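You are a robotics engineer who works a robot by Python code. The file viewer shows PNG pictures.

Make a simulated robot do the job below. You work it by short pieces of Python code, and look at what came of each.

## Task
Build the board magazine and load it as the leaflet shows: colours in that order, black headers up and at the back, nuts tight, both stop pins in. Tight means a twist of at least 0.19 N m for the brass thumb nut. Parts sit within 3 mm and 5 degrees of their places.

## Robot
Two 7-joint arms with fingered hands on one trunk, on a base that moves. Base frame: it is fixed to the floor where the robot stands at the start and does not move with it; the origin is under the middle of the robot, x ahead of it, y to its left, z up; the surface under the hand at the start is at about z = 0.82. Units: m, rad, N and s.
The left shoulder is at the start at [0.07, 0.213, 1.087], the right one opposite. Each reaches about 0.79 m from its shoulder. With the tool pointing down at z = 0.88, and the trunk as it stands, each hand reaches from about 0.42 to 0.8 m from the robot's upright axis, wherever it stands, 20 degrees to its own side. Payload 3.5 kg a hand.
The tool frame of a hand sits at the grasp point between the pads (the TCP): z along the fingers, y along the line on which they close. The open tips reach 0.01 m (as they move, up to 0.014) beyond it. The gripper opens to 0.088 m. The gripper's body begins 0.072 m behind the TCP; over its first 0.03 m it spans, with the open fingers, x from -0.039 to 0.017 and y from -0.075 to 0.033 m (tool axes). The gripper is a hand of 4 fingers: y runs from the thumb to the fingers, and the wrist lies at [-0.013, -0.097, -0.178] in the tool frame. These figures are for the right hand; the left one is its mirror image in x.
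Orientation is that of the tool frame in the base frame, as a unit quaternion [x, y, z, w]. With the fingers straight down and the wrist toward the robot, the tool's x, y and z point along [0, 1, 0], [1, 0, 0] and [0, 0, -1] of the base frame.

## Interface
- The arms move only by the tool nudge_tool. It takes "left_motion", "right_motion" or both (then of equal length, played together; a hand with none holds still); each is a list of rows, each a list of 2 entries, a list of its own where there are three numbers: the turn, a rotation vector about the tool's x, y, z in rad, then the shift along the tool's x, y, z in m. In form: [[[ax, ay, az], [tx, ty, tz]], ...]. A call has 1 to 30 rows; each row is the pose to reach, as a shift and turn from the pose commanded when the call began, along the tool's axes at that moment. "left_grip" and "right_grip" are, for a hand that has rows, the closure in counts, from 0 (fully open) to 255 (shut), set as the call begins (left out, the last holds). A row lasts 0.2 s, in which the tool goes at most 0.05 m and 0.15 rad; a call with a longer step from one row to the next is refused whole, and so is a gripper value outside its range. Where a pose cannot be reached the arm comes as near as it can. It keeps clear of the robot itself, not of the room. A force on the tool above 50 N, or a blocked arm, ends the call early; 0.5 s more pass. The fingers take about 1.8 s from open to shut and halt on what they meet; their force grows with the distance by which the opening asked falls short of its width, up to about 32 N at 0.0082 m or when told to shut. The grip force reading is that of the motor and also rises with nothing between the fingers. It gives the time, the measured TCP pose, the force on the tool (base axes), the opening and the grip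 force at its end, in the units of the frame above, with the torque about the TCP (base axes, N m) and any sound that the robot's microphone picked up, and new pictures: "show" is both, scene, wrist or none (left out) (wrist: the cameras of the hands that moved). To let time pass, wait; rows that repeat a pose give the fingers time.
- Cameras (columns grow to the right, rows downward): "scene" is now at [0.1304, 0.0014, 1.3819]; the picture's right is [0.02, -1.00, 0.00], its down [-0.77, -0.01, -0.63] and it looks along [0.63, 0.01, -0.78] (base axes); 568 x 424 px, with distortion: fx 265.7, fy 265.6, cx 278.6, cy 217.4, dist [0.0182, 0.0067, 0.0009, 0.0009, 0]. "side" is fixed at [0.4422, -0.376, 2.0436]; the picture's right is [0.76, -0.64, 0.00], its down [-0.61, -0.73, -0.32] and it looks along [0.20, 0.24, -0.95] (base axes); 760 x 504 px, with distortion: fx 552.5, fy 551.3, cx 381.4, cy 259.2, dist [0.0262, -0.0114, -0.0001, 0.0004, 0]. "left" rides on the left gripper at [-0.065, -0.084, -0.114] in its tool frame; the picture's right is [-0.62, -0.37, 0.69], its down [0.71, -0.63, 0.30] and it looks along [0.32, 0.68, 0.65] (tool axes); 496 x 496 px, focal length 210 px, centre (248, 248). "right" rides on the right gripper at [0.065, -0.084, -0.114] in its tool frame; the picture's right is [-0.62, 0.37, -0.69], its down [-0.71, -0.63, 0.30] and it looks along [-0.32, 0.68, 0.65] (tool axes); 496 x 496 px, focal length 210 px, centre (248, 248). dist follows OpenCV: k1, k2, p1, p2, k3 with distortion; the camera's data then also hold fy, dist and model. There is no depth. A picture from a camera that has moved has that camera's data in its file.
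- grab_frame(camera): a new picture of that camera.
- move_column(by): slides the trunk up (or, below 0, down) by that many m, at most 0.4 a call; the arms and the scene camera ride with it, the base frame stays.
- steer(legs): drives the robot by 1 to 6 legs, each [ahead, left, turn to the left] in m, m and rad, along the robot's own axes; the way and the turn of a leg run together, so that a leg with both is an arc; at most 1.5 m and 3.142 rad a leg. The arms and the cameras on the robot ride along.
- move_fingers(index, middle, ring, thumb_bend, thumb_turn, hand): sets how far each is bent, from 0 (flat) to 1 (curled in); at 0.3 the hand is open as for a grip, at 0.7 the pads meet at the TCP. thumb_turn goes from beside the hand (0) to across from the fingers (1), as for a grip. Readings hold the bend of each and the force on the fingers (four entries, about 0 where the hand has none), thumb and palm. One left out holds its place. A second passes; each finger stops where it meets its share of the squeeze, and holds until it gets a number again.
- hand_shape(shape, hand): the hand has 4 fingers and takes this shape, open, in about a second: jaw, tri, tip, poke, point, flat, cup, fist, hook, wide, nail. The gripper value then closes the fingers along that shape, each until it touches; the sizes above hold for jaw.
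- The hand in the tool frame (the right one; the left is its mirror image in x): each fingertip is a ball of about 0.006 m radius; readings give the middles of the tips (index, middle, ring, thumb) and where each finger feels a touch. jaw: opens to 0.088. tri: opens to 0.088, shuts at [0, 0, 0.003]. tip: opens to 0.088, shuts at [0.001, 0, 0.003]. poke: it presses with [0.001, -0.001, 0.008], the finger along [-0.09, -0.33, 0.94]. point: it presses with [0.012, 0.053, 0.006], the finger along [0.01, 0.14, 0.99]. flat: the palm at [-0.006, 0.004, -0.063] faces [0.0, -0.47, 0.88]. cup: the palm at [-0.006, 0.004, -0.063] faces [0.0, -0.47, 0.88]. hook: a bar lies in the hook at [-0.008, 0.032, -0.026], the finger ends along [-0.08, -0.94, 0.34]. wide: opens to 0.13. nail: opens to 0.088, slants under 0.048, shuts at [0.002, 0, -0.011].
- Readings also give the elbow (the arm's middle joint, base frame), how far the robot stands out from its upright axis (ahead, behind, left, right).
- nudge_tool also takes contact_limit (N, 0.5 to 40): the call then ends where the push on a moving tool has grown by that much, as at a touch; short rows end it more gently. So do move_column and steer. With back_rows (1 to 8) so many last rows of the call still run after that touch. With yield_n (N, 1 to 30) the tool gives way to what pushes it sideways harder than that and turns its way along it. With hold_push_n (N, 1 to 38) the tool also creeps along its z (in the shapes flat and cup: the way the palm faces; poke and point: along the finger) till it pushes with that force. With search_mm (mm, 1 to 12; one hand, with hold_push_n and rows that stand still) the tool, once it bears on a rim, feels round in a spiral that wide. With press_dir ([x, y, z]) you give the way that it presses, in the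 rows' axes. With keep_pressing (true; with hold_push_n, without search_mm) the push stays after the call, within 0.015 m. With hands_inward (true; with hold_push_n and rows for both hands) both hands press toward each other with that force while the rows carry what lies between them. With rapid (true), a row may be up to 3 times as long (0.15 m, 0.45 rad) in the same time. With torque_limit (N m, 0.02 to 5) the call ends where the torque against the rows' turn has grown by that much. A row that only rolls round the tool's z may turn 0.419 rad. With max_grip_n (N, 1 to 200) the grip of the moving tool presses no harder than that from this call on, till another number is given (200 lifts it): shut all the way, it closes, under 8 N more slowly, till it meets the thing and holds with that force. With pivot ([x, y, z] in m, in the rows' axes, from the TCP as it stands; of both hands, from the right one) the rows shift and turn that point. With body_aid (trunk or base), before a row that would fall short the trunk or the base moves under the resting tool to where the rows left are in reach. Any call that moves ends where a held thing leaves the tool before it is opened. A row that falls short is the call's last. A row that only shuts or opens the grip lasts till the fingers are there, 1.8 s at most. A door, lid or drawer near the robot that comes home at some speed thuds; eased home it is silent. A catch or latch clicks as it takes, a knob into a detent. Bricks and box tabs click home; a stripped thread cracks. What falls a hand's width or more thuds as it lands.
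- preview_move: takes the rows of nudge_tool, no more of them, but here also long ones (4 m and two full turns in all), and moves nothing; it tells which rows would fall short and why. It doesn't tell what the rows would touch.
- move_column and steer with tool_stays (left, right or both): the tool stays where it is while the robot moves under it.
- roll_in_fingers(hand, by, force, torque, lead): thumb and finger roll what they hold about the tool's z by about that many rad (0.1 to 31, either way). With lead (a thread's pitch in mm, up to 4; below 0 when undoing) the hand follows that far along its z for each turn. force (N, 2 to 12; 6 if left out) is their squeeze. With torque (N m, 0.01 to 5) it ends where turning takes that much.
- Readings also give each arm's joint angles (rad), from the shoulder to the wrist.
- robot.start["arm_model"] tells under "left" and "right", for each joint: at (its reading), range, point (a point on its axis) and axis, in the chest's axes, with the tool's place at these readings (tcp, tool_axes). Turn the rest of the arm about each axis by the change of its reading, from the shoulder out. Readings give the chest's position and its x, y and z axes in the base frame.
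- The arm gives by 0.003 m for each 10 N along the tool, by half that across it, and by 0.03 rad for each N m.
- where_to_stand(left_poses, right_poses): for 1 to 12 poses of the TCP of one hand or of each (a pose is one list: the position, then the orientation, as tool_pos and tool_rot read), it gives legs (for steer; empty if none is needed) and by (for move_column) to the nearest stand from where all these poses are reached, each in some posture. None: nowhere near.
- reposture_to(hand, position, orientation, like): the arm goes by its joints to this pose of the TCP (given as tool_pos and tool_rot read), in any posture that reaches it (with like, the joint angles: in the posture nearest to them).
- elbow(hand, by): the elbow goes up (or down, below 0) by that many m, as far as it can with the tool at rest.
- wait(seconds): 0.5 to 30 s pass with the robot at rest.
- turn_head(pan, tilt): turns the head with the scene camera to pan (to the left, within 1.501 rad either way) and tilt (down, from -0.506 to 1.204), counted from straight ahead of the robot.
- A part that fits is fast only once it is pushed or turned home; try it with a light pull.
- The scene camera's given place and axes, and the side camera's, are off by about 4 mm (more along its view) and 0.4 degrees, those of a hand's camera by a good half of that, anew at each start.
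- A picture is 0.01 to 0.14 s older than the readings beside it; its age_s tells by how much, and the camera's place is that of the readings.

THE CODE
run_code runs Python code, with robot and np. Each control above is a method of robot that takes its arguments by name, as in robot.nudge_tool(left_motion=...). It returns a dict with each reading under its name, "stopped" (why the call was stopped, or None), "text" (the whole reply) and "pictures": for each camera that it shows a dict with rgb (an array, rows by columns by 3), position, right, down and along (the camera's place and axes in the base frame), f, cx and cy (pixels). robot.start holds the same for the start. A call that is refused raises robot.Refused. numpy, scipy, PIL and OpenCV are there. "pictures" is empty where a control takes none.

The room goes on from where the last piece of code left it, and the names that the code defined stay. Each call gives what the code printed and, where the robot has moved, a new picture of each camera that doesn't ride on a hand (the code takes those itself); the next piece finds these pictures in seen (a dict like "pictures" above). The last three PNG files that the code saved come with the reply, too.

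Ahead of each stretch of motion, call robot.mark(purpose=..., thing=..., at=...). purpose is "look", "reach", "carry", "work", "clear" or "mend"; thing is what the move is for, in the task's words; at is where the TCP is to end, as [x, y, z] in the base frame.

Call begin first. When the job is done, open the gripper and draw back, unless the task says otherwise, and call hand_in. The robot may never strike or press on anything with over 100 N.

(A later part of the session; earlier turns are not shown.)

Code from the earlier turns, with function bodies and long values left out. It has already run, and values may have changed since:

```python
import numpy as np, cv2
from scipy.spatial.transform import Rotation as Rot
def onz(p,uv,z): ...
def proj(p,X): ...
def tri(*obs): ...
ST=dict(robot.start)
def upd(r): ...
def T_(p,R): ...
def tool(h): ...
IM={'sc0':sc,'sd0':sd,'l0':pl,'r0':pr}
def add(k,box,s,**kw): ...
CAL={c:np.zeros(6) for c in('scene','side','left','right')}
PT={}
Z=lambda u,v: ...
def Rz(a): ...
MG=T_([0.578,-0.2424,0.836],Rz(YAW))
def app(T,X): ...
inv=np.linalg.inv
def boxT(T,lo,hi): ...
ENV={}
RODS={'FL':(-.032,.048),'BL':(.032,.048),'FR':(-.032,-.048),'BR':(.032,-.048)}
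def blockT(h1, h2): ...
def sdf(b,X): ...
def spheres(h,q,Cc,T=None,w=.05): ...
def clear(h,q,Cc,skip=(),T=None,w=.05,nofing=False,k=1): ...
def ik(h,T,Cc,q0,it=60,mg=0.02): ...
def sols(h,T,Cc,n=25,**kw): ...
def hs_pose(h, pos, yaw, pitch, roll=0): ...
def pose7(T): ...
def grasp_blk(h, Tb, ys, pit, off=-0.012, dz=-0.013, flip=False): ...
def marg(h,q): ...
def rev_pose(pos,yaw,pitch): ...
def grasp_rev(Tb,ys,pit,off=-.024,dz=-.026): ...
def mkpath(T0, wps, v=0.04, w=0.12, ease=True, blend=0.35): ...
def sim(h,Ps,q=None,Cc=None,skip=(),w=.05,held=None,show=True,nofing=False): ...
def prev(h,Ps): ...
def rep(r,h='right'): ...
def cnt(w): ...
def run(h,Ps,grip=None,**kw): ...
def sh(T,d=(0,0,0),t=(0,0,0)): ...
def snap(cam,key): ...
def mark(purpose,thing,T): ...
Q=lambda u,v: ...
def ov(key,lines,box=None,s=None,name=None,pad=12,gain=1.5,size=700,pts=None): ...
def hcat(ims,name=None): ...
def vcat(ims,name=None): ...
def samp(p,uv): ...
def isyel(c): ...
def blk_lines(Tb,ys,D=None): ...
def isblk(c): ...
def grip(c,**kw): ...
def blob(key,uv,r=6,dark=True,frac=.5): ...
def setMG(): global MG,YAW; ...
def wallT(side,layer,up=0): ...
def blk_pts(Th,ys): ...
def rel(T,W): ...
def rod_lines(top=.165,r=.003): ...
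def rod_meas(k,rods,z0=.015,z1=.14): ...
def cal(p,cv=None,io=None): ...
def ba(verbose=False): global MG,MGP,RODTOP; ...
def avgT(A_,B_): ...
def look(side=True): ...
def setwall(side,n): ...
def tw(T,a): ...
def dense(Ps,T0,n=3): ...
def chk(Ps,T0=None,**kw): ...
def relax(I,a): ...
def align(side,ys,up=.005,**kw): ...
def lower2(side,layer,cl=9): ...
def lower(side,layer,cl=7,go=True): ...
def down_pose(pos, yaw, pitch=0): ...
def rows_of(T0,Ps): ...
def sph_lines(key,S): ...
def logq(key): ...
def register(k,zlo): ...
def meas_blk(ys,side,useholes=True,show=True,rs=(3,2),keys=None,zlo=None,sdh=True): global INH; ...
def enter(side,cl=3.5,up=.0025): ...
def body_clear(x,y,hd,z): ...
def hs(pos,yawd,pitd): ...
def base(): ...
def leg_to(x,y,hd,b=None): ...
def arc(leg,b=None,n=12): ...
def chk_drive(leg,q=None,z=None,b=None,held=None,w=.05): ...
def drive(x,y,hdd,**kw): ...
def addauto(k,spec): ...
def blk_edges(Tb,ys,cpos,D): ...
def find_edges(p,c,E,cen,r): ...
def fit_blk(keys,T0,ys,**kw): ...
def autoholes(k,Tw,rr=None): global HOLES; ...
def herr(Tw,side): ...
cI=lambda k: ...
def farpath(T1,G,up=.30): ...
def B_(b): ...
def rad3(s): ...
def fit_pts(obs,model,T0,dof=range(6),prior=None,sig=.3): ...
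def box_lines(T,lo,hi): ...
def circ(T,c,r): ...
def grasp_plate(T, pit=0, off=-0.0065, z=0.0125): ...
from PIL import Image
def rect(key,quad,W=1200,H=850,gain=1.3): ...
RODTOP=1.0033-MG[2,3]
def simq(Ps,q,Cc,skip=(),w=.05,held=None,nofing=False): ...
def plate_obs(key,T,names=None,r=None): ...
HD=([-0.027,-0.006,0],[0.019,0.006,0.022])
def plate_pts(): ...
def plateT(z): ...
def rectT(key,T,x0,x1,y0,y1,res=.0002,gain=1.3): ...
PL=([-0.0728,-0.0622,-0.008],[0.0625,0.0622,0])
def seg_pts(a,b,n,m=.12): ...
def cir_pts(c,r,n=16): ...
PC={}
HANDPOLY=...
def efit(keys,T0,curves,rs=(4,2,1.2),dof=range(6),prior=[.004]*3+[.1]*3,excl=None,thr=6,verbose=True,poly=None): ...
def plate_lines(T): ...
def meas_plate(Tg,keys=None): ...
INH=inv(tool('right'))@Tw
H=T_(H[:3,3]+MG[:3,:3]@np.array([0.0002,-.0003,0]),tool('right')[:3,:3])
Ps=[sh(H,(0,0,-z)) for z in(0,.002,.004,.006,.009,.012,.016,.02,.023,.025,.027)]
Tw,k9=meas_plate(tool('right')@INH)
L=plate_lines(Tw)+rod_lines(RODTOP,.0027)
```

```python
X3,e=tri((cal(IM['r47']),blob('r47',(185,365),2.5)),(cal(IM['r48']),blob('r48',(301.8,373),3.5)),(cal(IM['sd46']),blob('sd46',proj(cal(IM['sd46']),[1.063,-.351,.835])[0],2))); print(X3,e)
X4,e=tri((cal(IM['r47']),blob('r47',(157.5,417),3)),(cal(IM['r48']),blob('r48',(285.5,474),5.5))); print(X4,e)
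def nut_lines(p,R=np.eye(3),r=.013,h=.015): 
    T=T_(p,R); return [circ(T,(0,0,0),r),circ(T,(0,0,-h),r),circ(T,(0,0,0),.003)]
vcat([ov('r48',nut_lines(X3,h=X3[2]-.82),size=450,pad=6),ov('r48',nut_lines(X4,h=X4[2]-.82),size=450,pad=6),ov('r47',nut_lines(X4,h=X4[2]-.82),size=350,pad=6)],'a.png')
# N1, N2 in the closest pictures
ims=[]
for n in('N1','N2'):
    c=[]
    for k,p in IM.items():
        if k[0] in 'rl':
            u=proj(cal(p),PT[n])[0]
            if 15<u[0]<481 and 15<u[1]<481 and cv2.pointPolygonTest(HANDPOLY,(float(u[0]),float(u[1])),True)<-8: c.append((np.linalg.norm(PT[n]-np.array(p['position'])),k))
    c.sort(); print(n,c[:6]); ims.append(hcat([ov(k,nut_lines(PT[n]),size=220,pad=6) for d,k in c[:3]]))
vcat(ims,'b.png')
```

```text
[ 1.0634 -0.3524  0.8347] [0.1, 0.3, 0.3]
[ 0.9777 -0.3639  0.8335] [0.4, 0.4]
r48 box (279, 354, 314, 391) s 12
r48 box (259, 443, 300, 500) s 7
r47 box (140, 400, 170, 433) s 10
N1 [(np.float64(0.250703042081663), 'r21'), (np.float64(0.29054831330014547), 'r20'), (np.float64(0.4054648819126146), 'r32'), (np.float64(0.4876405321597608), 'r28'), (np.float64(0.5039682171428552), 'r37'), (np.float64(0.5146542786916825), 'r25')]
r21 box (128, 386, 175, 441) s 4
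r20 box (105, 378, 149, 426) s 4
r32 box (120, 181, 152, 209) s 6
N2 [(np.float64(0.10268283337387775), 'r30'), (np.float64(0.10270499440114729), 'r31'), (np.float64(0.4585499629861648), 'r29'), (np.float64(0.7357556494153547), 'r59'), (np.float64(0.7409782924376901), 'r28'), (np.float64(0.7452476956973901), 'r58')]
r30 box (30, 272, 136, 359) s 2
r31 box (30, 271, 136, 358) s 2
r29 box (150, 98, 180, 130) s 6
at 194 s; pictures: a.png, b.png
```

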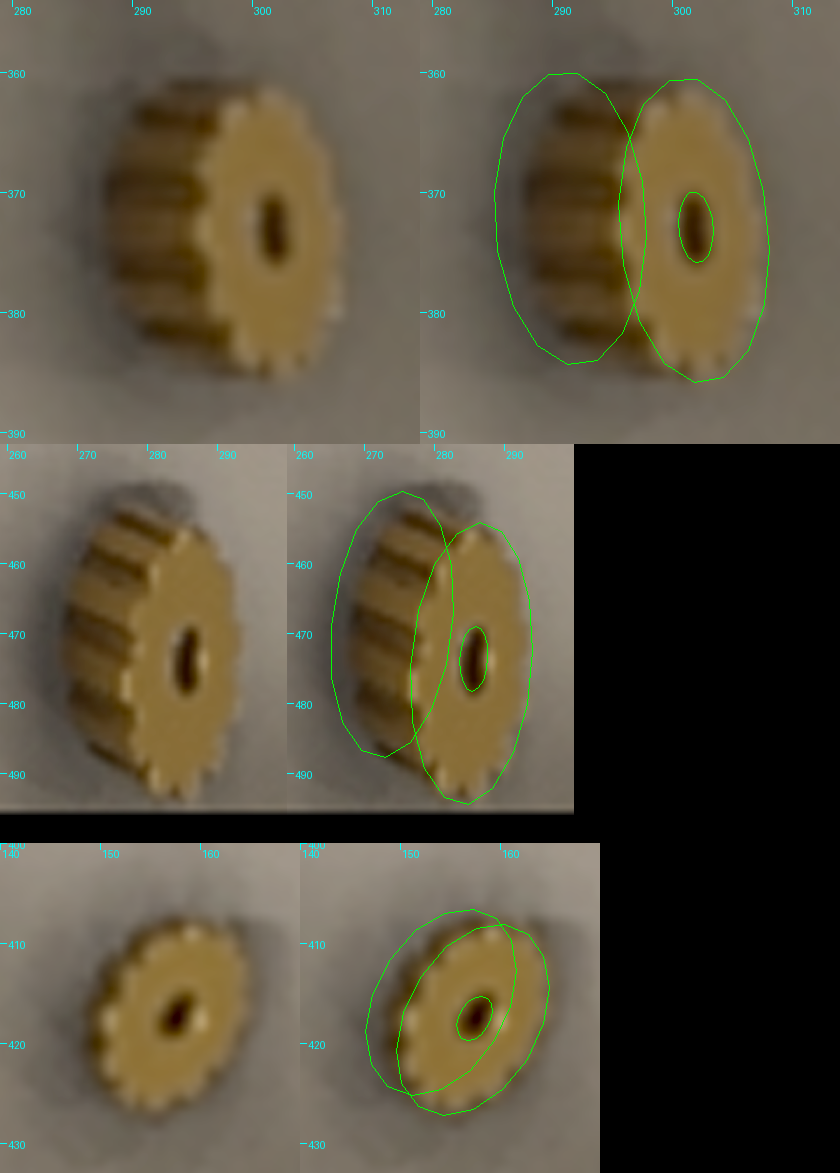

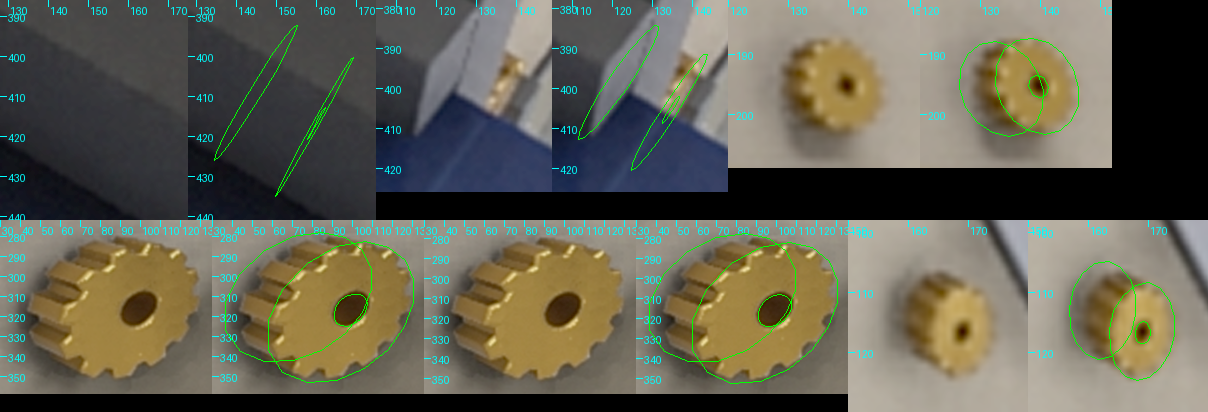

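```python
ENV['plate']=boxT(plateT(.144),*PL); ENV['handle']=boxT(plateT(.144),*HD)
N1=np.array([.6685,.0395,.8345])
T0=tool('right'); D1=down_pose(N1+[0,0,-.003],np.radians(0))
Ta=sh(D1,(0,0,.15))
mark('clear','top plate',sh(T0,(0,0,.06)))
grip(cnt(.04))
T0=tool('right')
Ps=mkpath(T0,[sh(T0,(0,0,.065)),sh(D1,(-.01,-.03,.21)),Ta],v=.04,w=.13)
chk(Ps,w=.04,skip=('handle','plate'))
mark('reach','brass thumb nut',Ta)
run('right',Ps)
r=rep(robot.hand_shape(shape='tip',hand='right')); print(r['right_fingertips'],r['right_bend'])
k10=look()
Image.fromarray(IM[k10[0]]['rgb']).resize((992,992),Image.BICUBIC).save('a.png')
vcat([ov(k10[0],nut_lines(N1),size=400,pad=8),ov(k10[1],plate_lines(plateT(.144))+rod_lines(RODTOP,.0027),size=600)],'b.png')
```

```text
t 195.1 stopped: None | pos [0.5672, -0.2462, 1.0016] F [-0.4, 0.1, -0.4] M [-0.01, -0.02, 0.03] w 0.0387 ff 0.2
  q [2.169, 0.466, -0.51, 1.583, -1.005, -0.702, -1.616] elbow [0.4413, -0.2931, 1.3986] chest [0.0816, -0.0044, 1.2727] fingers [0.0, 0.0, 0.0, 0.1, 0.1, 0.0]
  extra {'left_mean force': [-0.03, 0.04, 0.07], 'right_mean force': [0.45, -0.2, -0.28], "right joints allow a turn about the tool's z of": [5.76, -1.92]}
54 rows; ik err 0.0002; margin 0.01; q [ 2.14 -0.4   0.12  1.57  0.26  0.01  0.56] elbow [ 0.406 -0.035  1.394] 
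   [(0.016, 'rodFL', 'finger', 0), (0.019, 'stackR', 'finger', 0), (0.02, 'rodBL', 'finger', 0), (0.02, 'rodFR', 'finger', 0), (0.02, 'stackL', 'finger', 0), (0.041, 'rodBR', 'finger', 3)]
t 199.7 stopped: None | pos [0.6693, 0.0374, 0.9835] F [-0.5, 0.5, 0.2] M [0.0, -0.01, 0.0] w 0.039 ff 0.0
  q [2.103, -0.211, 0.346, 1.573, 0.489, 0.086, 0.384] elbow [0.432, -0.0773, 1.3964] chest [0.0833, -0.0032, 1.2738] fingers [0.0, 0.0, 0.0, 0.0, 0.0, 0.0]
  extra {"right joints allow a turn about the tool's z of": [0.698, -2.269]}
  err mm [ 0.8 -2.1  2. ] deg [ 0.     -0.3242  0.3242]
t 200.6 stopped: None | pos [0.6694, 0.0373, 0.9835] F [-0.5, -0.6, 0.2] M [0.01, 0.01, -0.03] w 0.0768 ff 0.0
  q [2.103, -0.211, 0.346, 1.573, 0.487, 0.086, 0.384] elbow [0.432, -0.0773, 1.3964] chest [0.0833, -0.0032, 1.2738] fingers [0.1, 0.0, 0.0, 0.0, 0.1, 0.0]
[[-0.0008, 0.0489, 0.0023], [-0.0079, -0.003, -0.037], [-0.0216, -0.0063, -0.0438], [0.0006, -0.05, 0.0002]] [0.32, 0.9, 0.93, 0.34, 0.98]
r60 box (127, 292, 170, 332) s 9
sd60 box (330, 281, 450, 400) s 5
at 201 s; pictures: scene, side, a.png, b.png
```

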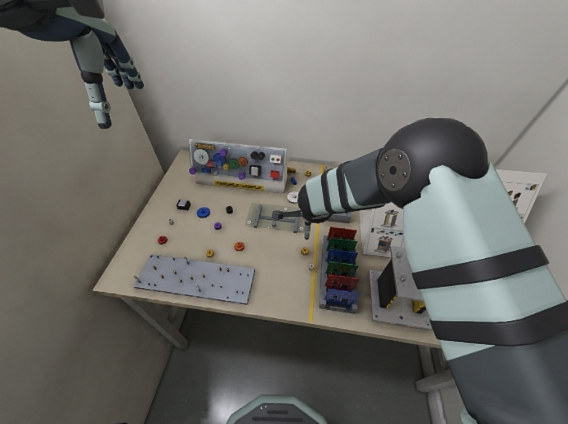

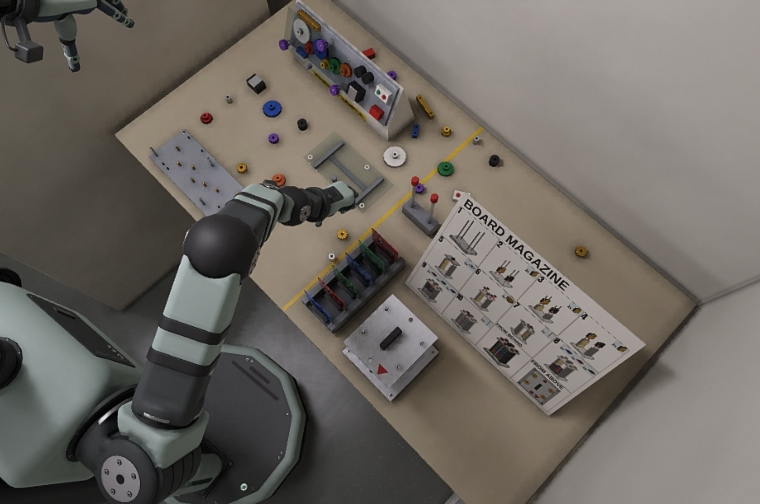

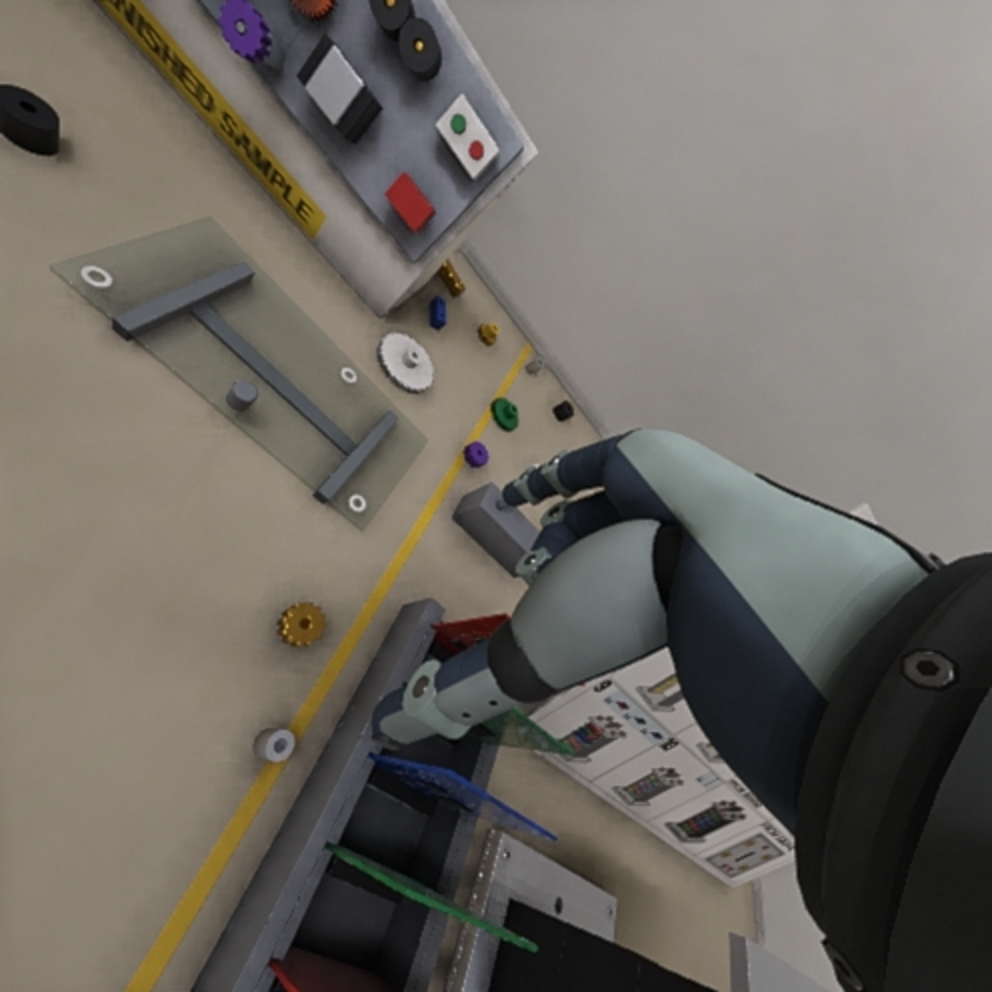

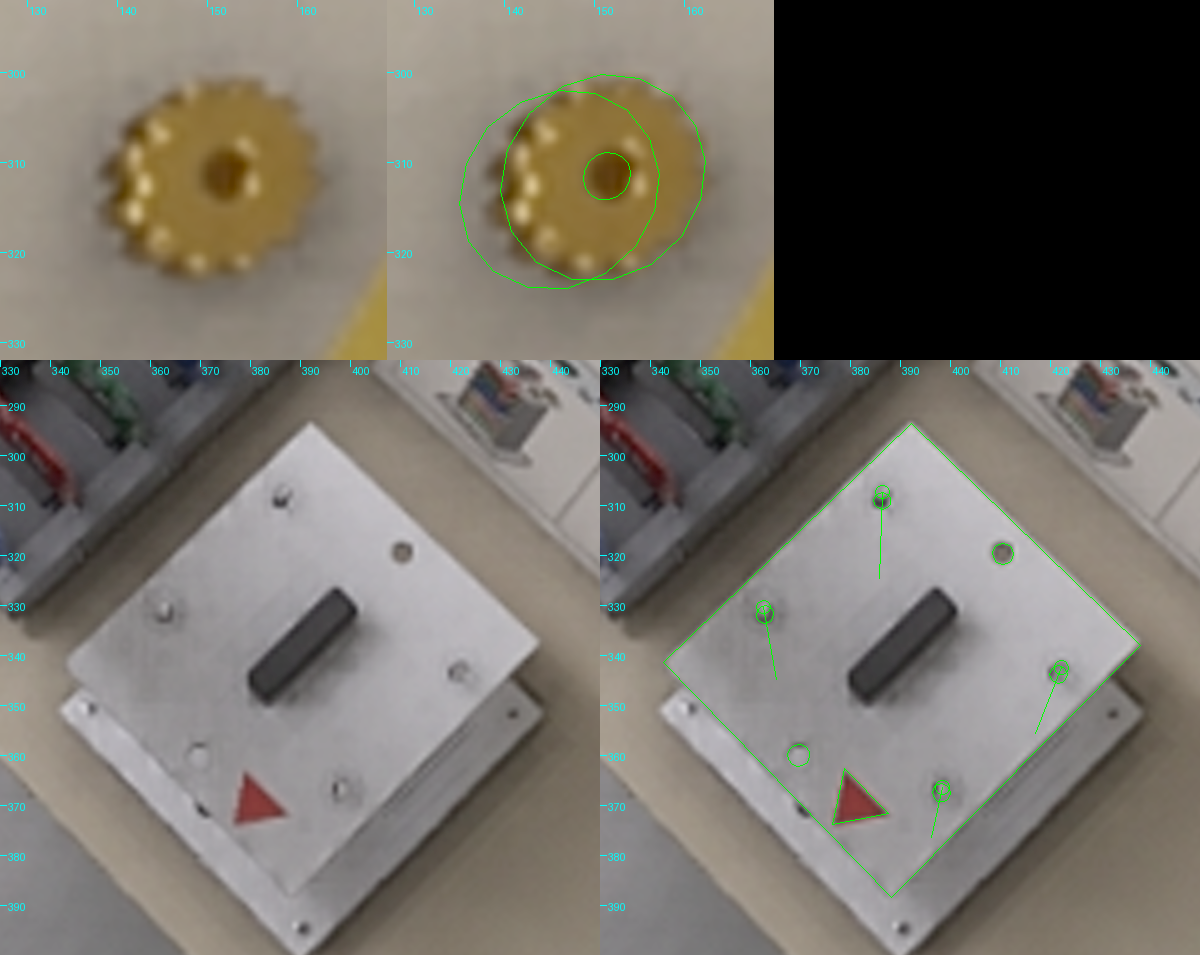

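```python
a=onz(cal(IM[k10[0]]),blob(k10[0],(152,311.3),3.5),.8345); b=onz(cal(IM[k10[1]]),blob(k10[1],proj(cal(IM[k10[1]]),N1)[0],2),.8345); print(a,b)
N1=(a+b)/2
D1=down_pose([N1[0],N1[1],.833],0)
Ps=mkpath(tool('right'),[sh(D1,(0,0,.022))],v=.035)
mark('reach','brass thumb nut',D1)
run('right',Ps,grip=cnt(.046))
k11=look(); print(ST['right_fingertips'])
c=cal(IM[k11[0]]); u=proj(c,N1)[0]; a=onz(c,blob(k11[0],u,7),.8345); print(a,N1)
ov(k11[0],nut_lines(N1)+[circ(tool('right'),p,.006) for p in (ST['right_fingertips'][0],ST['right_fingertips'][3])],size=600,pad=20,name='a.png')
```

```text
[0.6689 0.0393 0.8345] [0.6687 0.0391 0.8345]
t 202.6 stopped: None | pos [0.6661, 0.0408, 0.8525] F [-0.4, 0.6, -0.3] M [-0.01, 0.01, 0.0] w 0.0448 ff 0.0
  q [1.693, -0.237, 0.298, 1.276, 0.513, 0.209, 0.337] elbow [0.4558, -0.0652, 1.2814] chest [0.0834, -0.0031, 1.2734] fingers [0.1, 0.0, 0.0, 0.0, 0.1, 0.0]
  extra {"right joints allow a turn about the tool's z of": [0.698, -1.571]}
  err mm [-2.7253  1.5998 -2.5   ] deg [-0.4052  0.081  -0.1621]
[[-0.001, 0.0286, 0.0026], [-0.0068, -0.0032, -0.0388], [-0.0208, -0.0061, -0.0457], [0.0008, -0.0302, 0.0029]]
[0.6674 0.0382 0.8345] [0.6688 0.0392 0.8345]
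r61 box (179, 236, 274, 354) s 5
at 203 s; pictures: scene, side, a.png
```

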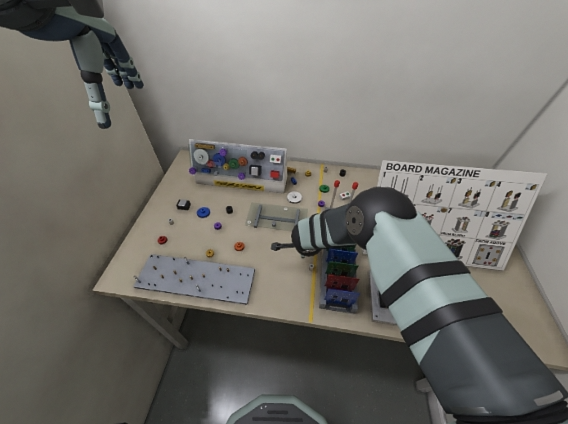

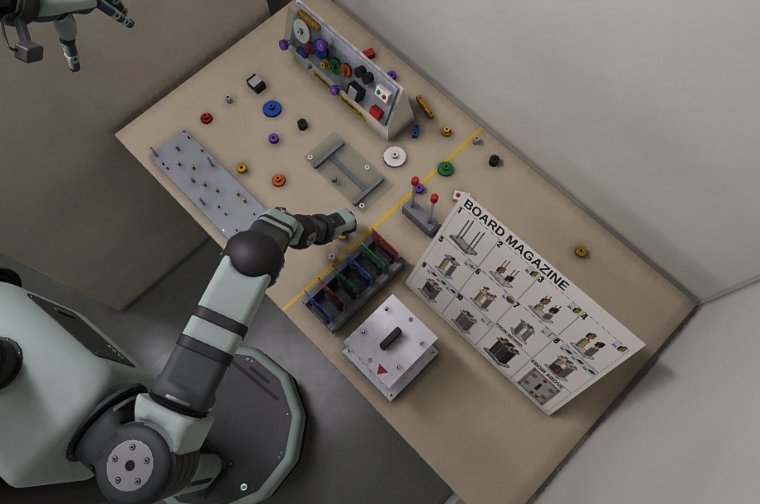

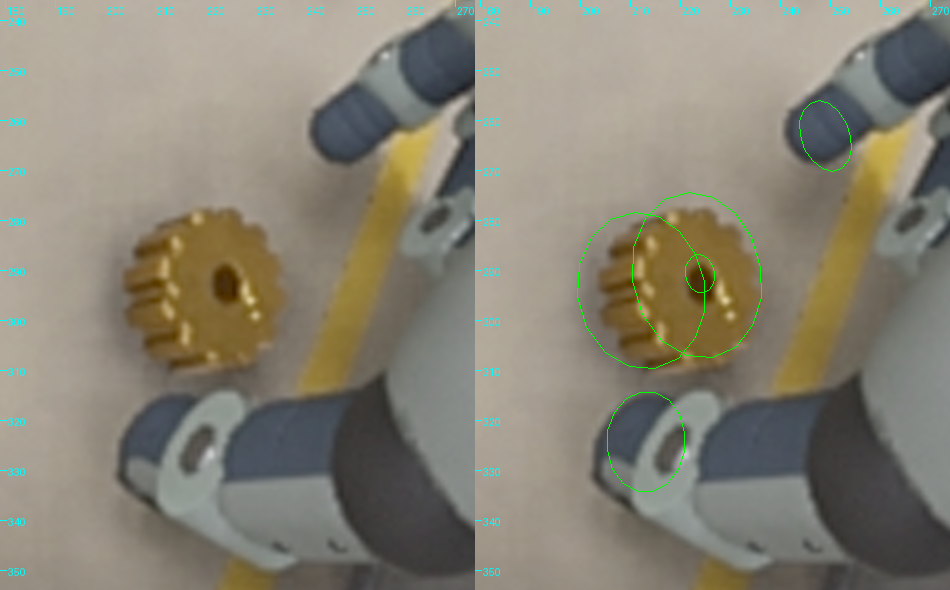

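```python
def camT(p): return T_(p['position'],np.stack([p['right'],p['down'],p['along']],1))
Ms=[inv(p['tool'])@camT(p) for k,p in IM.items() if k[0]=='r' and 'tool' in p]
Pm=np.array([m[:3,3] for m in Ms]); Rm=Rot.from_matrix([m[:3,:3] for m in Ms]); MOUNT=T_(np.median(Pm,0),Rm.mean().as_matrix())
print(len(Ms),Pm.mean(0),np.median(Pm,0),Pm.std(0),np.degrees((Rm*Rm.mean().inv()).as_rotvec().std(0)),CAL['right'])
MOUNT[:3,3]=Pm.mean(0)
def toolc(k):
    T=camT(IM[k])@inv(MOUNT); T[:3,:3]=Rot.from_matrix(T[:3,:3]).as_matrix(); return T
def settool(T): ST['right_tool_pos']=list(T[:3,3]); ST['right_tool_rot']=list(Rot.from_matrix(T[:3,:3]).as_quat())
Tc=toolc(k11[0]); rel(Tc,tool('right')); print(Tc[:3,3])
print('nut in tool',app(inv(Tc),a))
ov(k11[0],nut_lines(a,r=.0125,h=.011)+[circ(Tc,p,.006) for p in (ST['right_fingertips'][0],ST['right_fingertips'][3])],size=600,pad=20,name='a.png')
```

```text
60 [ 0.0647 -0.0837 -0.1139] [ 0.0648 -0.0837 -0.1138] [0.0009 0.0008 0.0007] [0.0777 0.0834 0.0728] [ 0.     -0.0012  0.001   0.0002 -0.0029  0.0016]
pos mm [ 0.02 -0.52  0.09] rot deg [-0.17  0.1  -0.15]
[0.6656 0.0408 0.8524]
nut in tool [-0.0025  0.0018  0.0179]
r61 box (182, 236, 273, 355) s 5
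at 203 s; pictures: a.png
```

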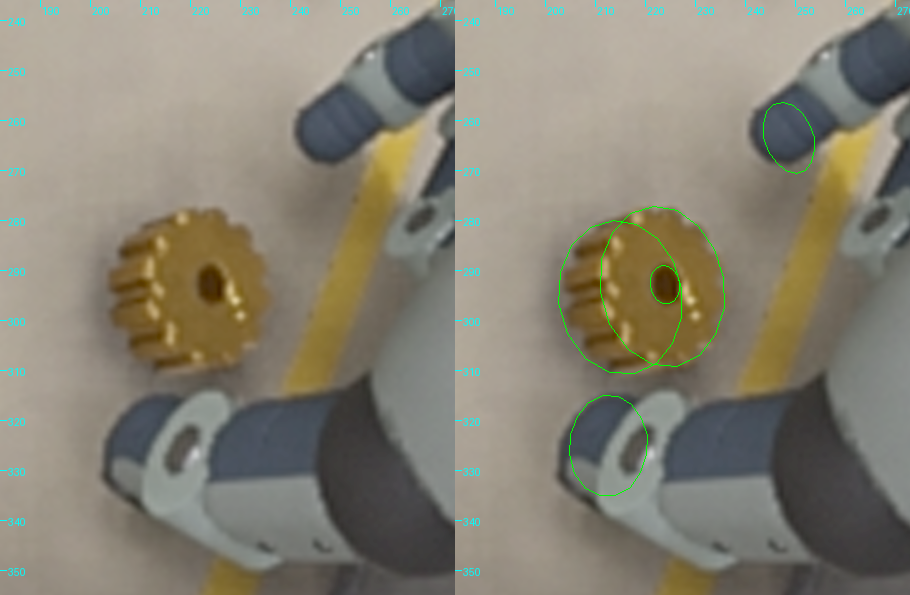

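```python
settool(Tc)
D1=down_pose([a[0]+.0003,a[1]+.0003,.8333],0)
run('right',mkpath(tool('right'),[D1],v=.008),contact_limit=3)
r=grip(255,max_grip_n=10); print(ST['right_fingertips'],ST.get('right_touch'))
k12=look(); Tc=toolc(k12[0]); print(Tc[:3,3])
c=cal(IM[k12[0]]); u=blob(k12[0],proj(c,a)[0],7); a2=onz(c,u,.8345); print(a2,'in tool',app(inv(Tc),a2))
ov(k12[0],nut_lines(a2,r=.0125,h=.01)+[circ(Tc,p,.006) for p in (ST['right_fingertips'][0],ST['right_fingertips'][3])],size=600,pad=20,name='a.png')
```

```text
t 204.0 stopped: None | pos [0.6685, 0.0395, 0.8334] F [0.0, -0.8, -0.1] M [0.0, -0.03, 0.01] w 0.0448 ff 0.1
  q [1.634, -0.232, 0.279, 1.218, 0.49, 0.215, 0.323] elbow [0.4543, -0.0681, 1.2645] chest [0.0835, -0.0032, 1.2734] fingers [0.0, 0.0, 0.0, 0.0, 0.0, 0.0]
  extra {"right joints allow a turn about the tool's z of": [0.524, -1.571]}
  err mm [0.8194 0.9562 0.1   ] deg [ 0.2429  0.081  -0.2429]
t 205.9 stopped: None | pos [0.668, 0.0386, 0.8342] F [0.3, -0.7, 0.1] M [0.0, 0.01, 0.01] w 0.0197 ff 10.8
  q [1.63, -0.232, 0.278, 1.215, 0.49, 0.215, 0.323] elbow [0.4558, -0.0689, 1.2629] chest [0.0835, -0.0031, 1.2734] fingers [8.8, 0.0, 0.0, 0.1, 8.8, 0.0]
  extra {'left_mean force': [-0.08, -0.04, -0.03], 'right_mean force': [0.05, 0.05, 0.1], 'right_touch': [[0.0001, 0.0126, 0.0026], None, None, [-0.0005, -0.0108, 0.0035]], "right joints allow a turn about the tool's z of": [0.524, -1.571]}
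[[0.0, 0.0159, 0.002], [-0.0077, -0.003, -0.0435], [-0.0214, -0.0062, -0.0502], [-0.0001, -0.0156, 0.0016]] [[0.0001, 0.0126, 0.0026], None, None, [-0.0005, -0.0108, 0.0035]]
[0.6685 0.0401 0.8333]
[0.6689 0.0402 0.8345] in tool [ 0.0001  0.0004 -0.0012]
r62 box (195, 245, 269, 335) s 6
at 206 s; pictures: scene, side, a.png
```

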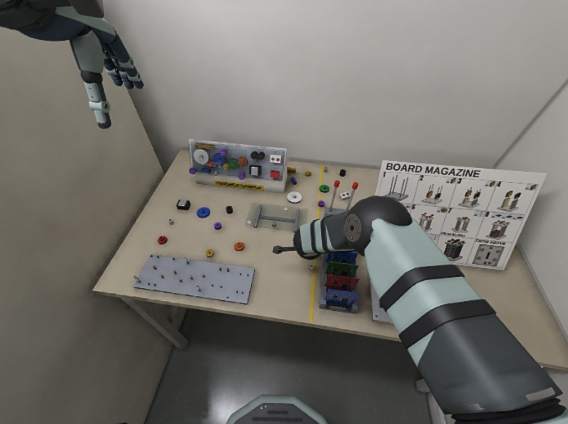

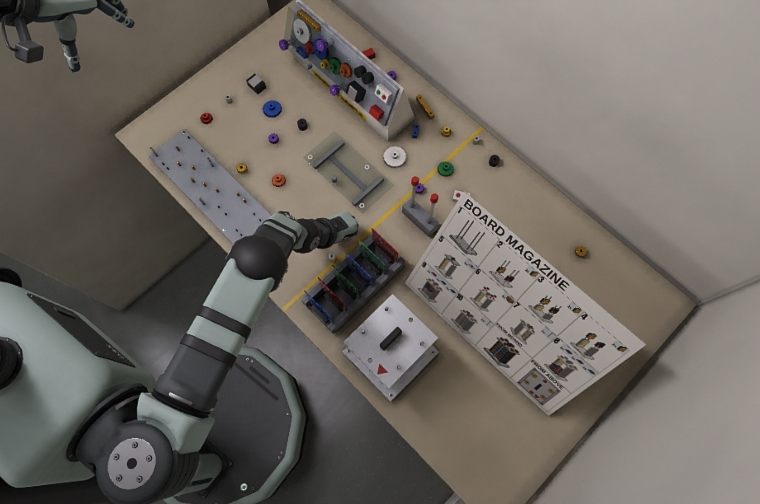

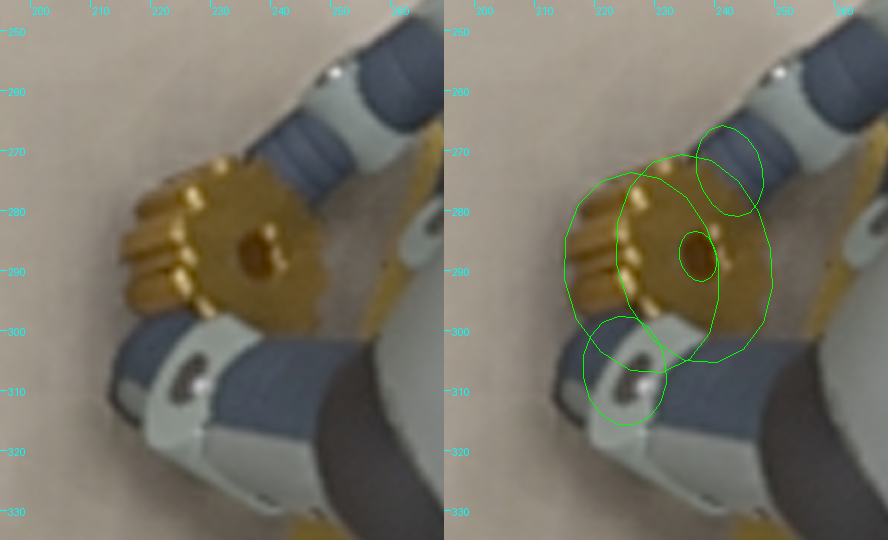

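```python
NH=.0145
NIN=app(inv(Tc),a2)   # nut top centre in the tool frame
settool(Tc)
def rodtip(n): return app(MG,[*RODS[n],RODTOP])
def nutpose(n,up,yaw=4.25):
    T=down_pose([0,0,0],np.radians(yaw)); T[:3,3]=rodtip(n)+[0,0,up]-T[:3,:3]@(NIN+[0,0,NH]); return T
H=nutpose('BL',.014,0); T0=tool('right')
Ps=mkpath(T0,[sh(T0,(0,0,.06)),sh(T0,(-.01,-.02,.17)),sh(H,(.01,.07,.015)),H],v=.04)
chk(Ps,w=.025,held=np.array([NIN+[0,0,NH],NIN+[.013,0,NH],NIN+[-.013,0,NH]]),skip=('table',))
mark('carry','brass thumb nut',nutpose('BL',0,0))
run('right',Ps)
k13=look(); Tc=toolc(k13[0]); print(Tc[:3,3],ST['right_fingertips'])
L=nut_lines(app(Tc,NIN),r=.0125,h=.01)+plate_lines(plateT(.144))+[circ(MG,(*RODS[n],RODTOP),.003) for n in RODS]
ov(k13[0],L,box=(170,230,330,400),s=5,name='a.png')
ov(k13[2],L,size=600,name='b.png')
Image.fromarray(IM[k13[0]]['rgb']).save('c.png')
```

```text
36 rows; ik err 0.0002; margin 0.17; q [ 2.49  0.4   0.01  2.18  0.26  0.38 -0.13] elbow [ 0.4   -0.273  1.473] 
   [(0.014, 'rodBL*', 'held', 35), (0.023, 'rack', 'finger', 0), (0.023, 'rodBL', 'finger', 34), (0.026, 'brd5', 'hand', 0), (0.029, 'brd4', 'hand', 0), (0.029, 'plate*', 'held', 35)]
t 209.4 stopped: None | pos [0.6059, -0.1965, 1.0328] F [-0.2, 0.2, 1.0] M [-0.01, 0.01, 0.0] w 0.0194 ff 10.0
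  q [2.51, 0.41, 0.012, 2.189, 0.265, 0.377, -0.136] elbow [0.3913, -0.2788, 1.4741] chest [0.0825, -0.0057, 1.2729] fingers [8.6, 0.0, 0.0, 0.0, 8.6, 0.0]
  extra {'right_touch': [[0.0006, 0.0131, 0.0023], None, None, [0.0007, -0.0115, 0.003]], "right joints allow a turn about the tool's z of": [3.491, -4.014]}
  err mm [ 0.0129 -2.3574  2.2332] deg [-0.081 -0.081 -0.081]
[ 0.6061 -0.1971  1.0328] [[0.0, 0.0159, 0.002], [-0.0071, -0.002, -0.048], [-0.0205, -0.0033, -0.0549], [-0.0001, -0.0156, 0.0016]]
r63 box (170, 230, 330, 400) s 5
sc63 box (378, 229, 468, 315) s 6
at 209 s; pictures: scene, side, a.png, b.png, c.png
```

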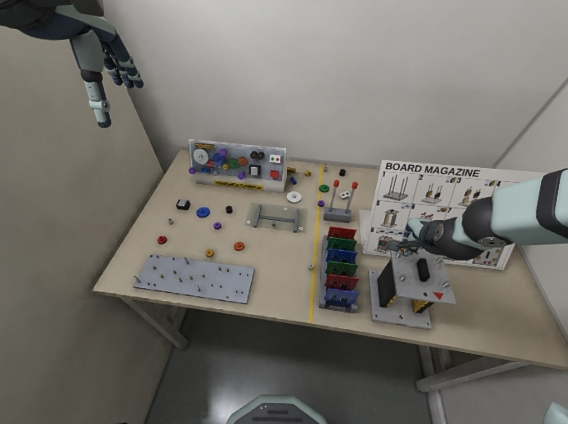

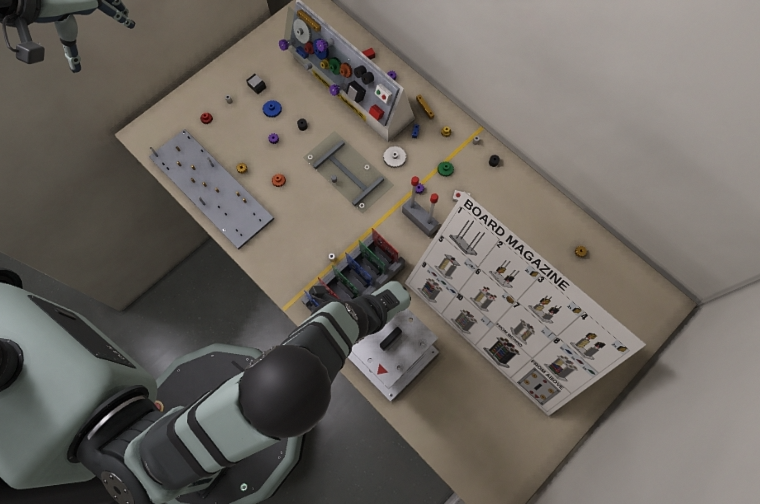

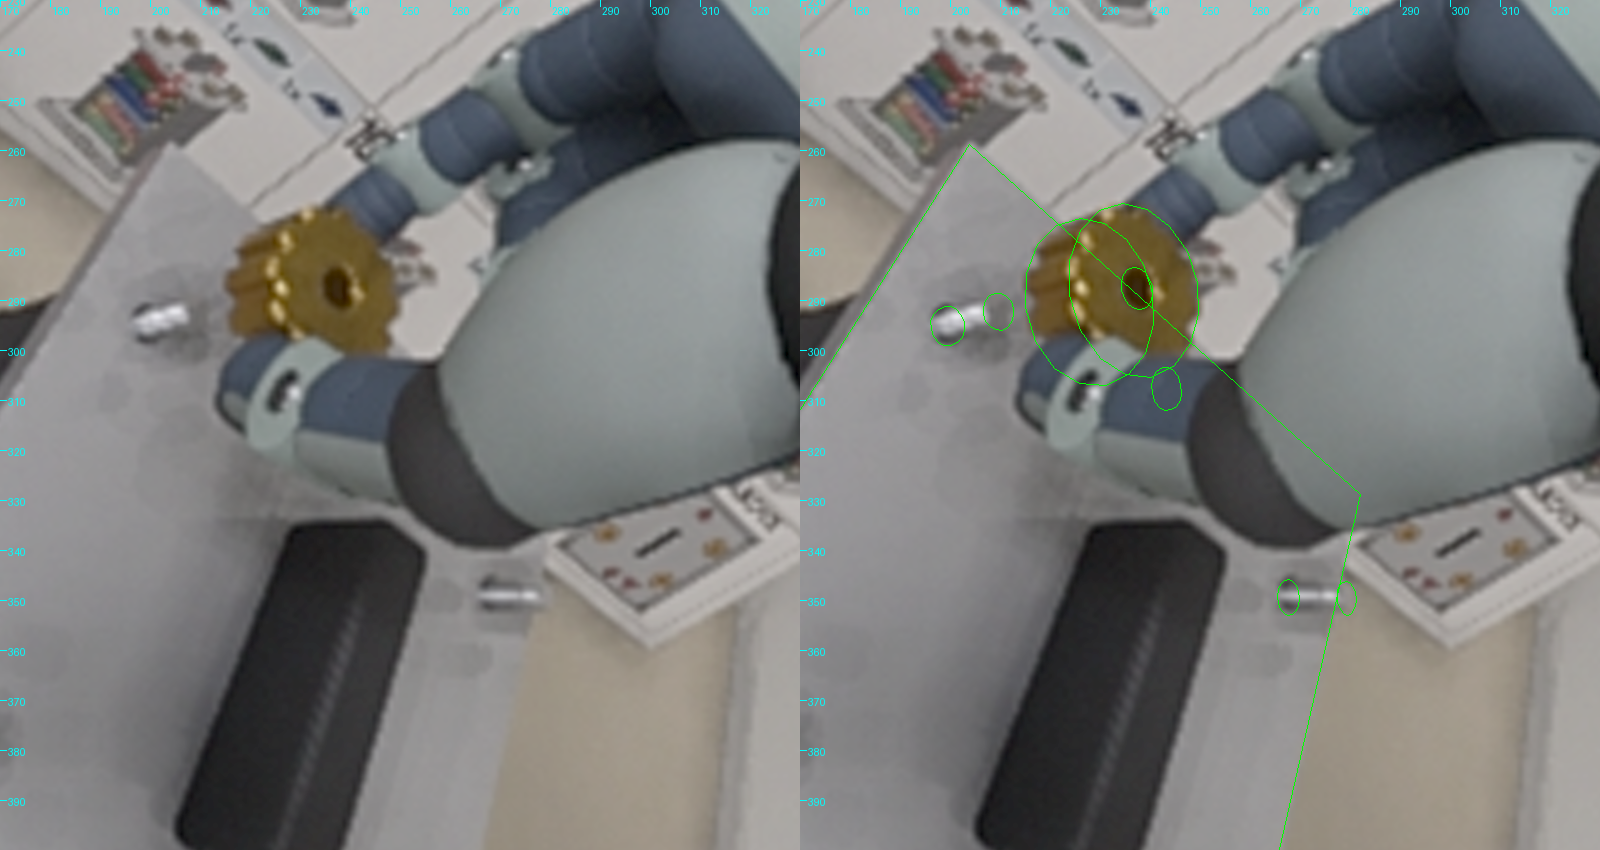

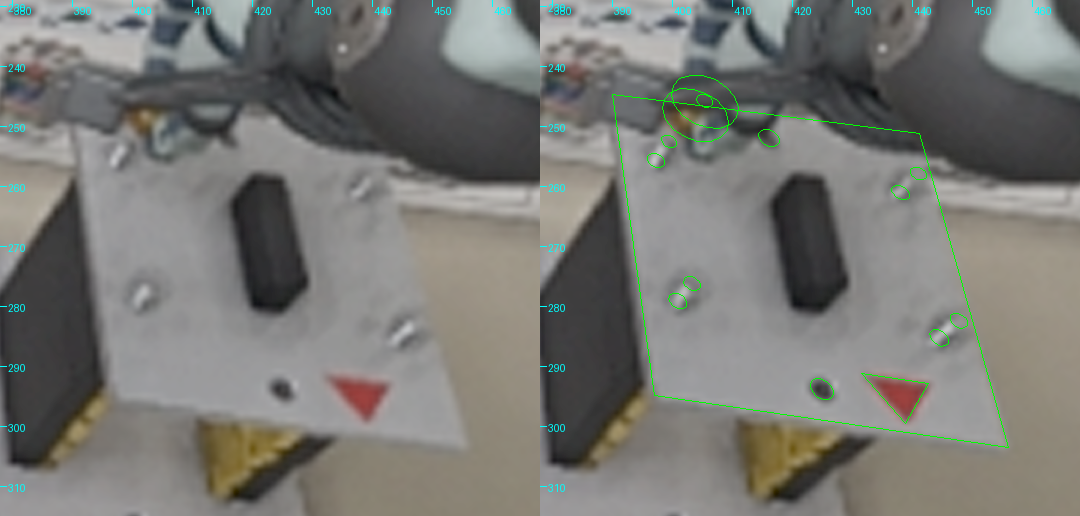

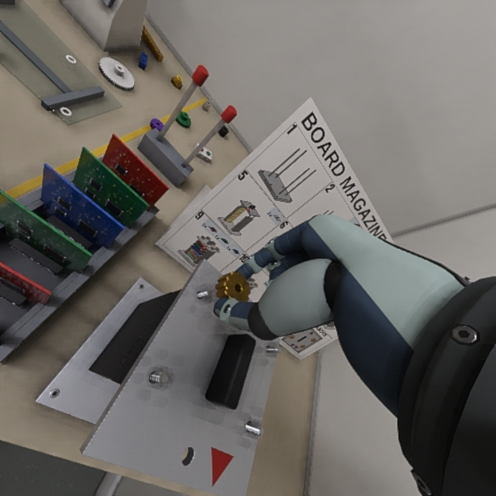

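```python
PCs={n:PC[n] for n in('F','t0','t1','t2','eF','eL','eB','eR')}
PLT=efit(['sd60'],plateT(.144),{**PCs,'B':PC['B']},rs=(2,1),dof=[0,1,5]); rel(PLT,plateT(.144))
def regplate(k,verbose=True,curves=None):
    # true tool pose, from where the plate shows in the hand camera
    Tp=efit([k],PLT,curves or PCs,rs=(4,2,1.2),dof=range(6),prior=[.002]*3+[.003]*3,verbose=verbose)
    if verbose: print('plate seen at ',end=''); rel(Tp,PLT)
    return PLT@inv(Tp)@toolc(k),Tp
Tt,Tp=regplate(k13[0])
def nutoff(Tt,n): 
    d=app(inv(MG),app(Tt,NIN+[0,0,NH]))-[*RODS[n],RODTOP]; print('nut bottom - rod tip (MG) mm',(d*1000).round(2)); return d
nutoff(Tt,'BL'); nutoff(Tc,'BL')
u=blob(k13[0],proj(cal(IM[k13[0]]),app(Tc,NIN))[0],7); print(u,proj(cal(IM[k13[0]]),app(Tc,NIN)))
Mg=Tp@inv(PLT)@MG
L=[circ(Mg,(*RODS[n],z),.003) for n in RODS for z in(RODTOP,.152)]
vcat([ov(k13[0],L[2*i:2*i+2],size=330,pad=6,gain=1) for i in range(4)],'a.png')
```

```text
sd60 {'F': (15, 0.53, 0.53), 't0': (8, -0.11, 0.2), 't1': (8, -0.17, 0.17), 't2': (8, 0.32, 0.32), 'eF': (19, 0.51, 0.51), 'eL': (20, -0.05, 0.05), 'eB': (20, -0.23, 0.23), 'eR': (20, 0.2, 0.2), 'B': (16, -0.04, 0.1)}
sd [0.16 0.11 2.28]
pos mm [-0.1   0.54  0.  ] rot deg [0.   0.   0.36]
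r63 {'F': (13, 0.05, 0.45), 't0': (8, -0.13, 0.21), 't1': (8, -0.29, 0.29), 't2': (8, 0.2, 0.2), 'eF': (14, -0.12, 0.16), 'eL': (20, 0.04, 0.13), 'eB': (4, -0.13, 0.13), 'eR': (14, 0.21, 0.21)}
sd [0.06 0.14 0.2  2.74 3.79 1.75]
plate seen at pos mm [ 0.33 -0.08  1.29] rot deg [ 0.49  0.91 -0.35]
nut bottom - rod tip (MG) mm [-1.09 -2.49 15.06]
nut bottom - rod tip (MG) mm [-0.01 -3.02 16.23]
[237.2972 287.6674] [[237.4013 287.7058]]
r63 box (144, 364, 176, 389) s 10
r63 box (191, 281, 220, 304) s 11
r63 box (240, 416, 271, 442) s 10
r63 box (260, 340, 287, 358) s 12
at 209 s; pictures: a.png
```

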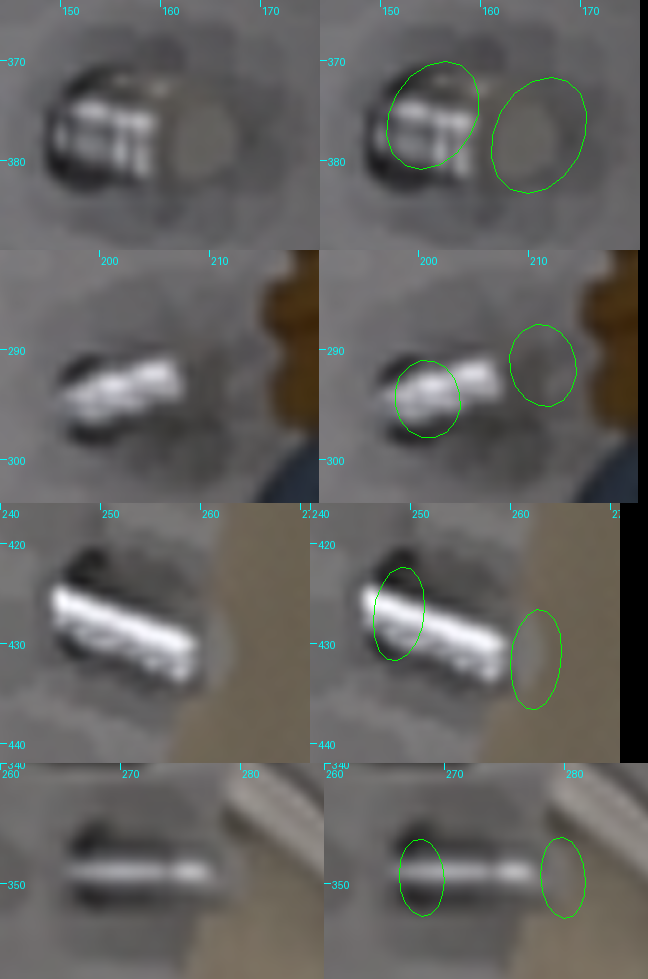

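```python
RM={n+'t':[*RODS[n],RODTOP] for n in RODS}|{n+'h':[*RODS[n],.152] for n in RODS}
ob={'FLt':(164.3,378.3),'FRt':(261.8,431),'BRt':(279,349.5),'FLh':(153.8,377),'BLh':(199.8,294.8),'FRh':(248.5,426.5),'BRh':(267.5,349)}
print({n:(np.array(v)-proj(cal(IM[k13[0]]),app(MG,RM[n]))[0]).round(1) for n,v in ob.items()})
Mg=fit_pts({(k13[0],n):np.array(v) for n,v in ob.items()},RM,MG,prior=[.0015]*3+[.003]*3,sig=.5); rel(Mg,MG)
Tt=MG@inv(Mg)@toolc(k13[0]); nutoff(Tt,'BL')
L=[circ(Mg,(*RODS[n],z),r) for n in RODS for z,r in((RODTOP,.0022),(.152,.0034))]
vcat([ov(k13[0],L[2*i:2*i+2],size=330,pad=6,gain=1) for i in range(4)],'a.png')
```

```text
{'FLt': array([ 0.8, -0.3]), 'FRt': array([ 0.6, -0.6]), 'BRt': array([-0.3, -0.1]), 'FLh': array([0.3, 0.7]), 'BLh': array([ 0.2, -0.4]), 'FRh': array([ 0.7, -0.2]), 'BRh': array([-0.2, -0.5])}
res px {'r63FLt': (-0.2, 0.2), 'r63FRt': (-0.2, 0.2), 'r63BRt': (0.5, -0.2), 'r63FLh': (0.2, -0.8), 'r63BLh': (-0.0, 0.3), 'r63FRh': (-0.3, -0.1), 'r63BRh': (0.4, 0.2)} sd [0.52 0.63 0.55 2.7  3.09 2.31]
pos mm [ 0.   -0.04  0.11] rot deg [0.03 0.09 0.1 ]
nut bottom - rod tip (MG) mm [-0.2  -2.94 16.14]
r63 box (142, 364, 173, 388) s 10
r63 box (190, 283, 218, 305) s 11
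r63 box (239, 415, 269, 440) s 11
r63 box (259, 339, 286, 358) s 12
at 209 s; pictures: a.png
```

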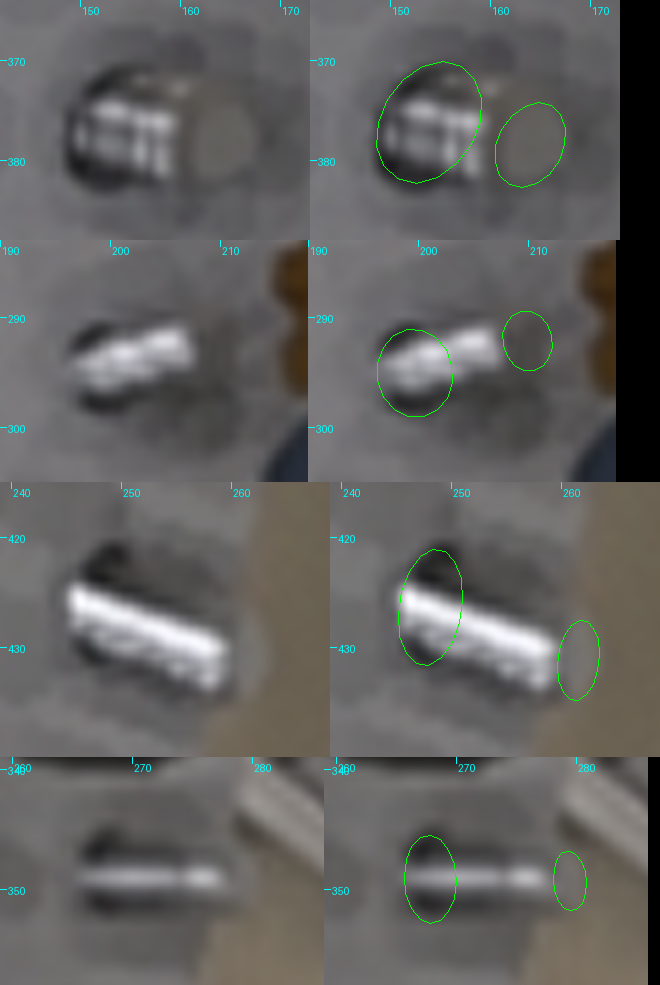

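```python
settool(Tt)
H=nutpose('BL',0,0)
Ps=[sh(H,(0,-.0012,.012))]+[sh(H,(0,0,z)) for z in(.008,.005,.003,.0015,0,-.0015,-.003,-.0045,-.006)]
run('right',Ps,contact_limit=2)
def nutlook(n,show=True):
    kk=look(); Tc=toolc(kk[0]); c=cal(IM[kk[0]]); u0=proj(c,app(Tc,NIN))[0]; u=blob(kk[0],u0,7); print('hole px',u.round(2),'expected',u0.round(2)); nutoff(Tc,n)
    if show: ov(kk[0],nut_lines(app(Tc,NIN),r=.0125,h=.01)+[circ(MG,(*RODS[n],z),.003) for z in(RODTOP,.152)],box=(190,250,270,330),s=9,name='a.png')
    return kk,Tc
kk,Tc=nutlook('BL')
```

```text
t 211.8 stopped: None | pos [0.6057, -0.1924, 1.011] F [-0.7, -0.7, -0.3] M [0.01, 0.0, 0.0] w 0.0193 ff 9.4
  q [2.426, 0.401, 0.03, 2.166, 0.255, 0.431, -0.124] elbow [0.4098, -0.2709, 1.4599] chest [0.0825, -0.0057, 1.2729] fingers [8.7, 0.0, 0.1, 0.0, 8.9, 0.0]
  extra {'right_touch': [[0.0007, 0.013, 0.0037], None, None, [-0.0005, -0.0125, 0.0031]], "right joints allow a turn about the tool's z of": [3.491, -4.014]}
  err mm [-0.1871  1.7426  0.4332] deg [-0.081 -0.081 -0.081]
hole px [236.98 287.47] expected [237.4  287.71]
nut bottom - rod tip (MG) mm [ 1.19  0.68 -5.97]
r64 box (190, 250, 270, 330) s 9
at 212 s; pictures: scene, side, a.png
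```

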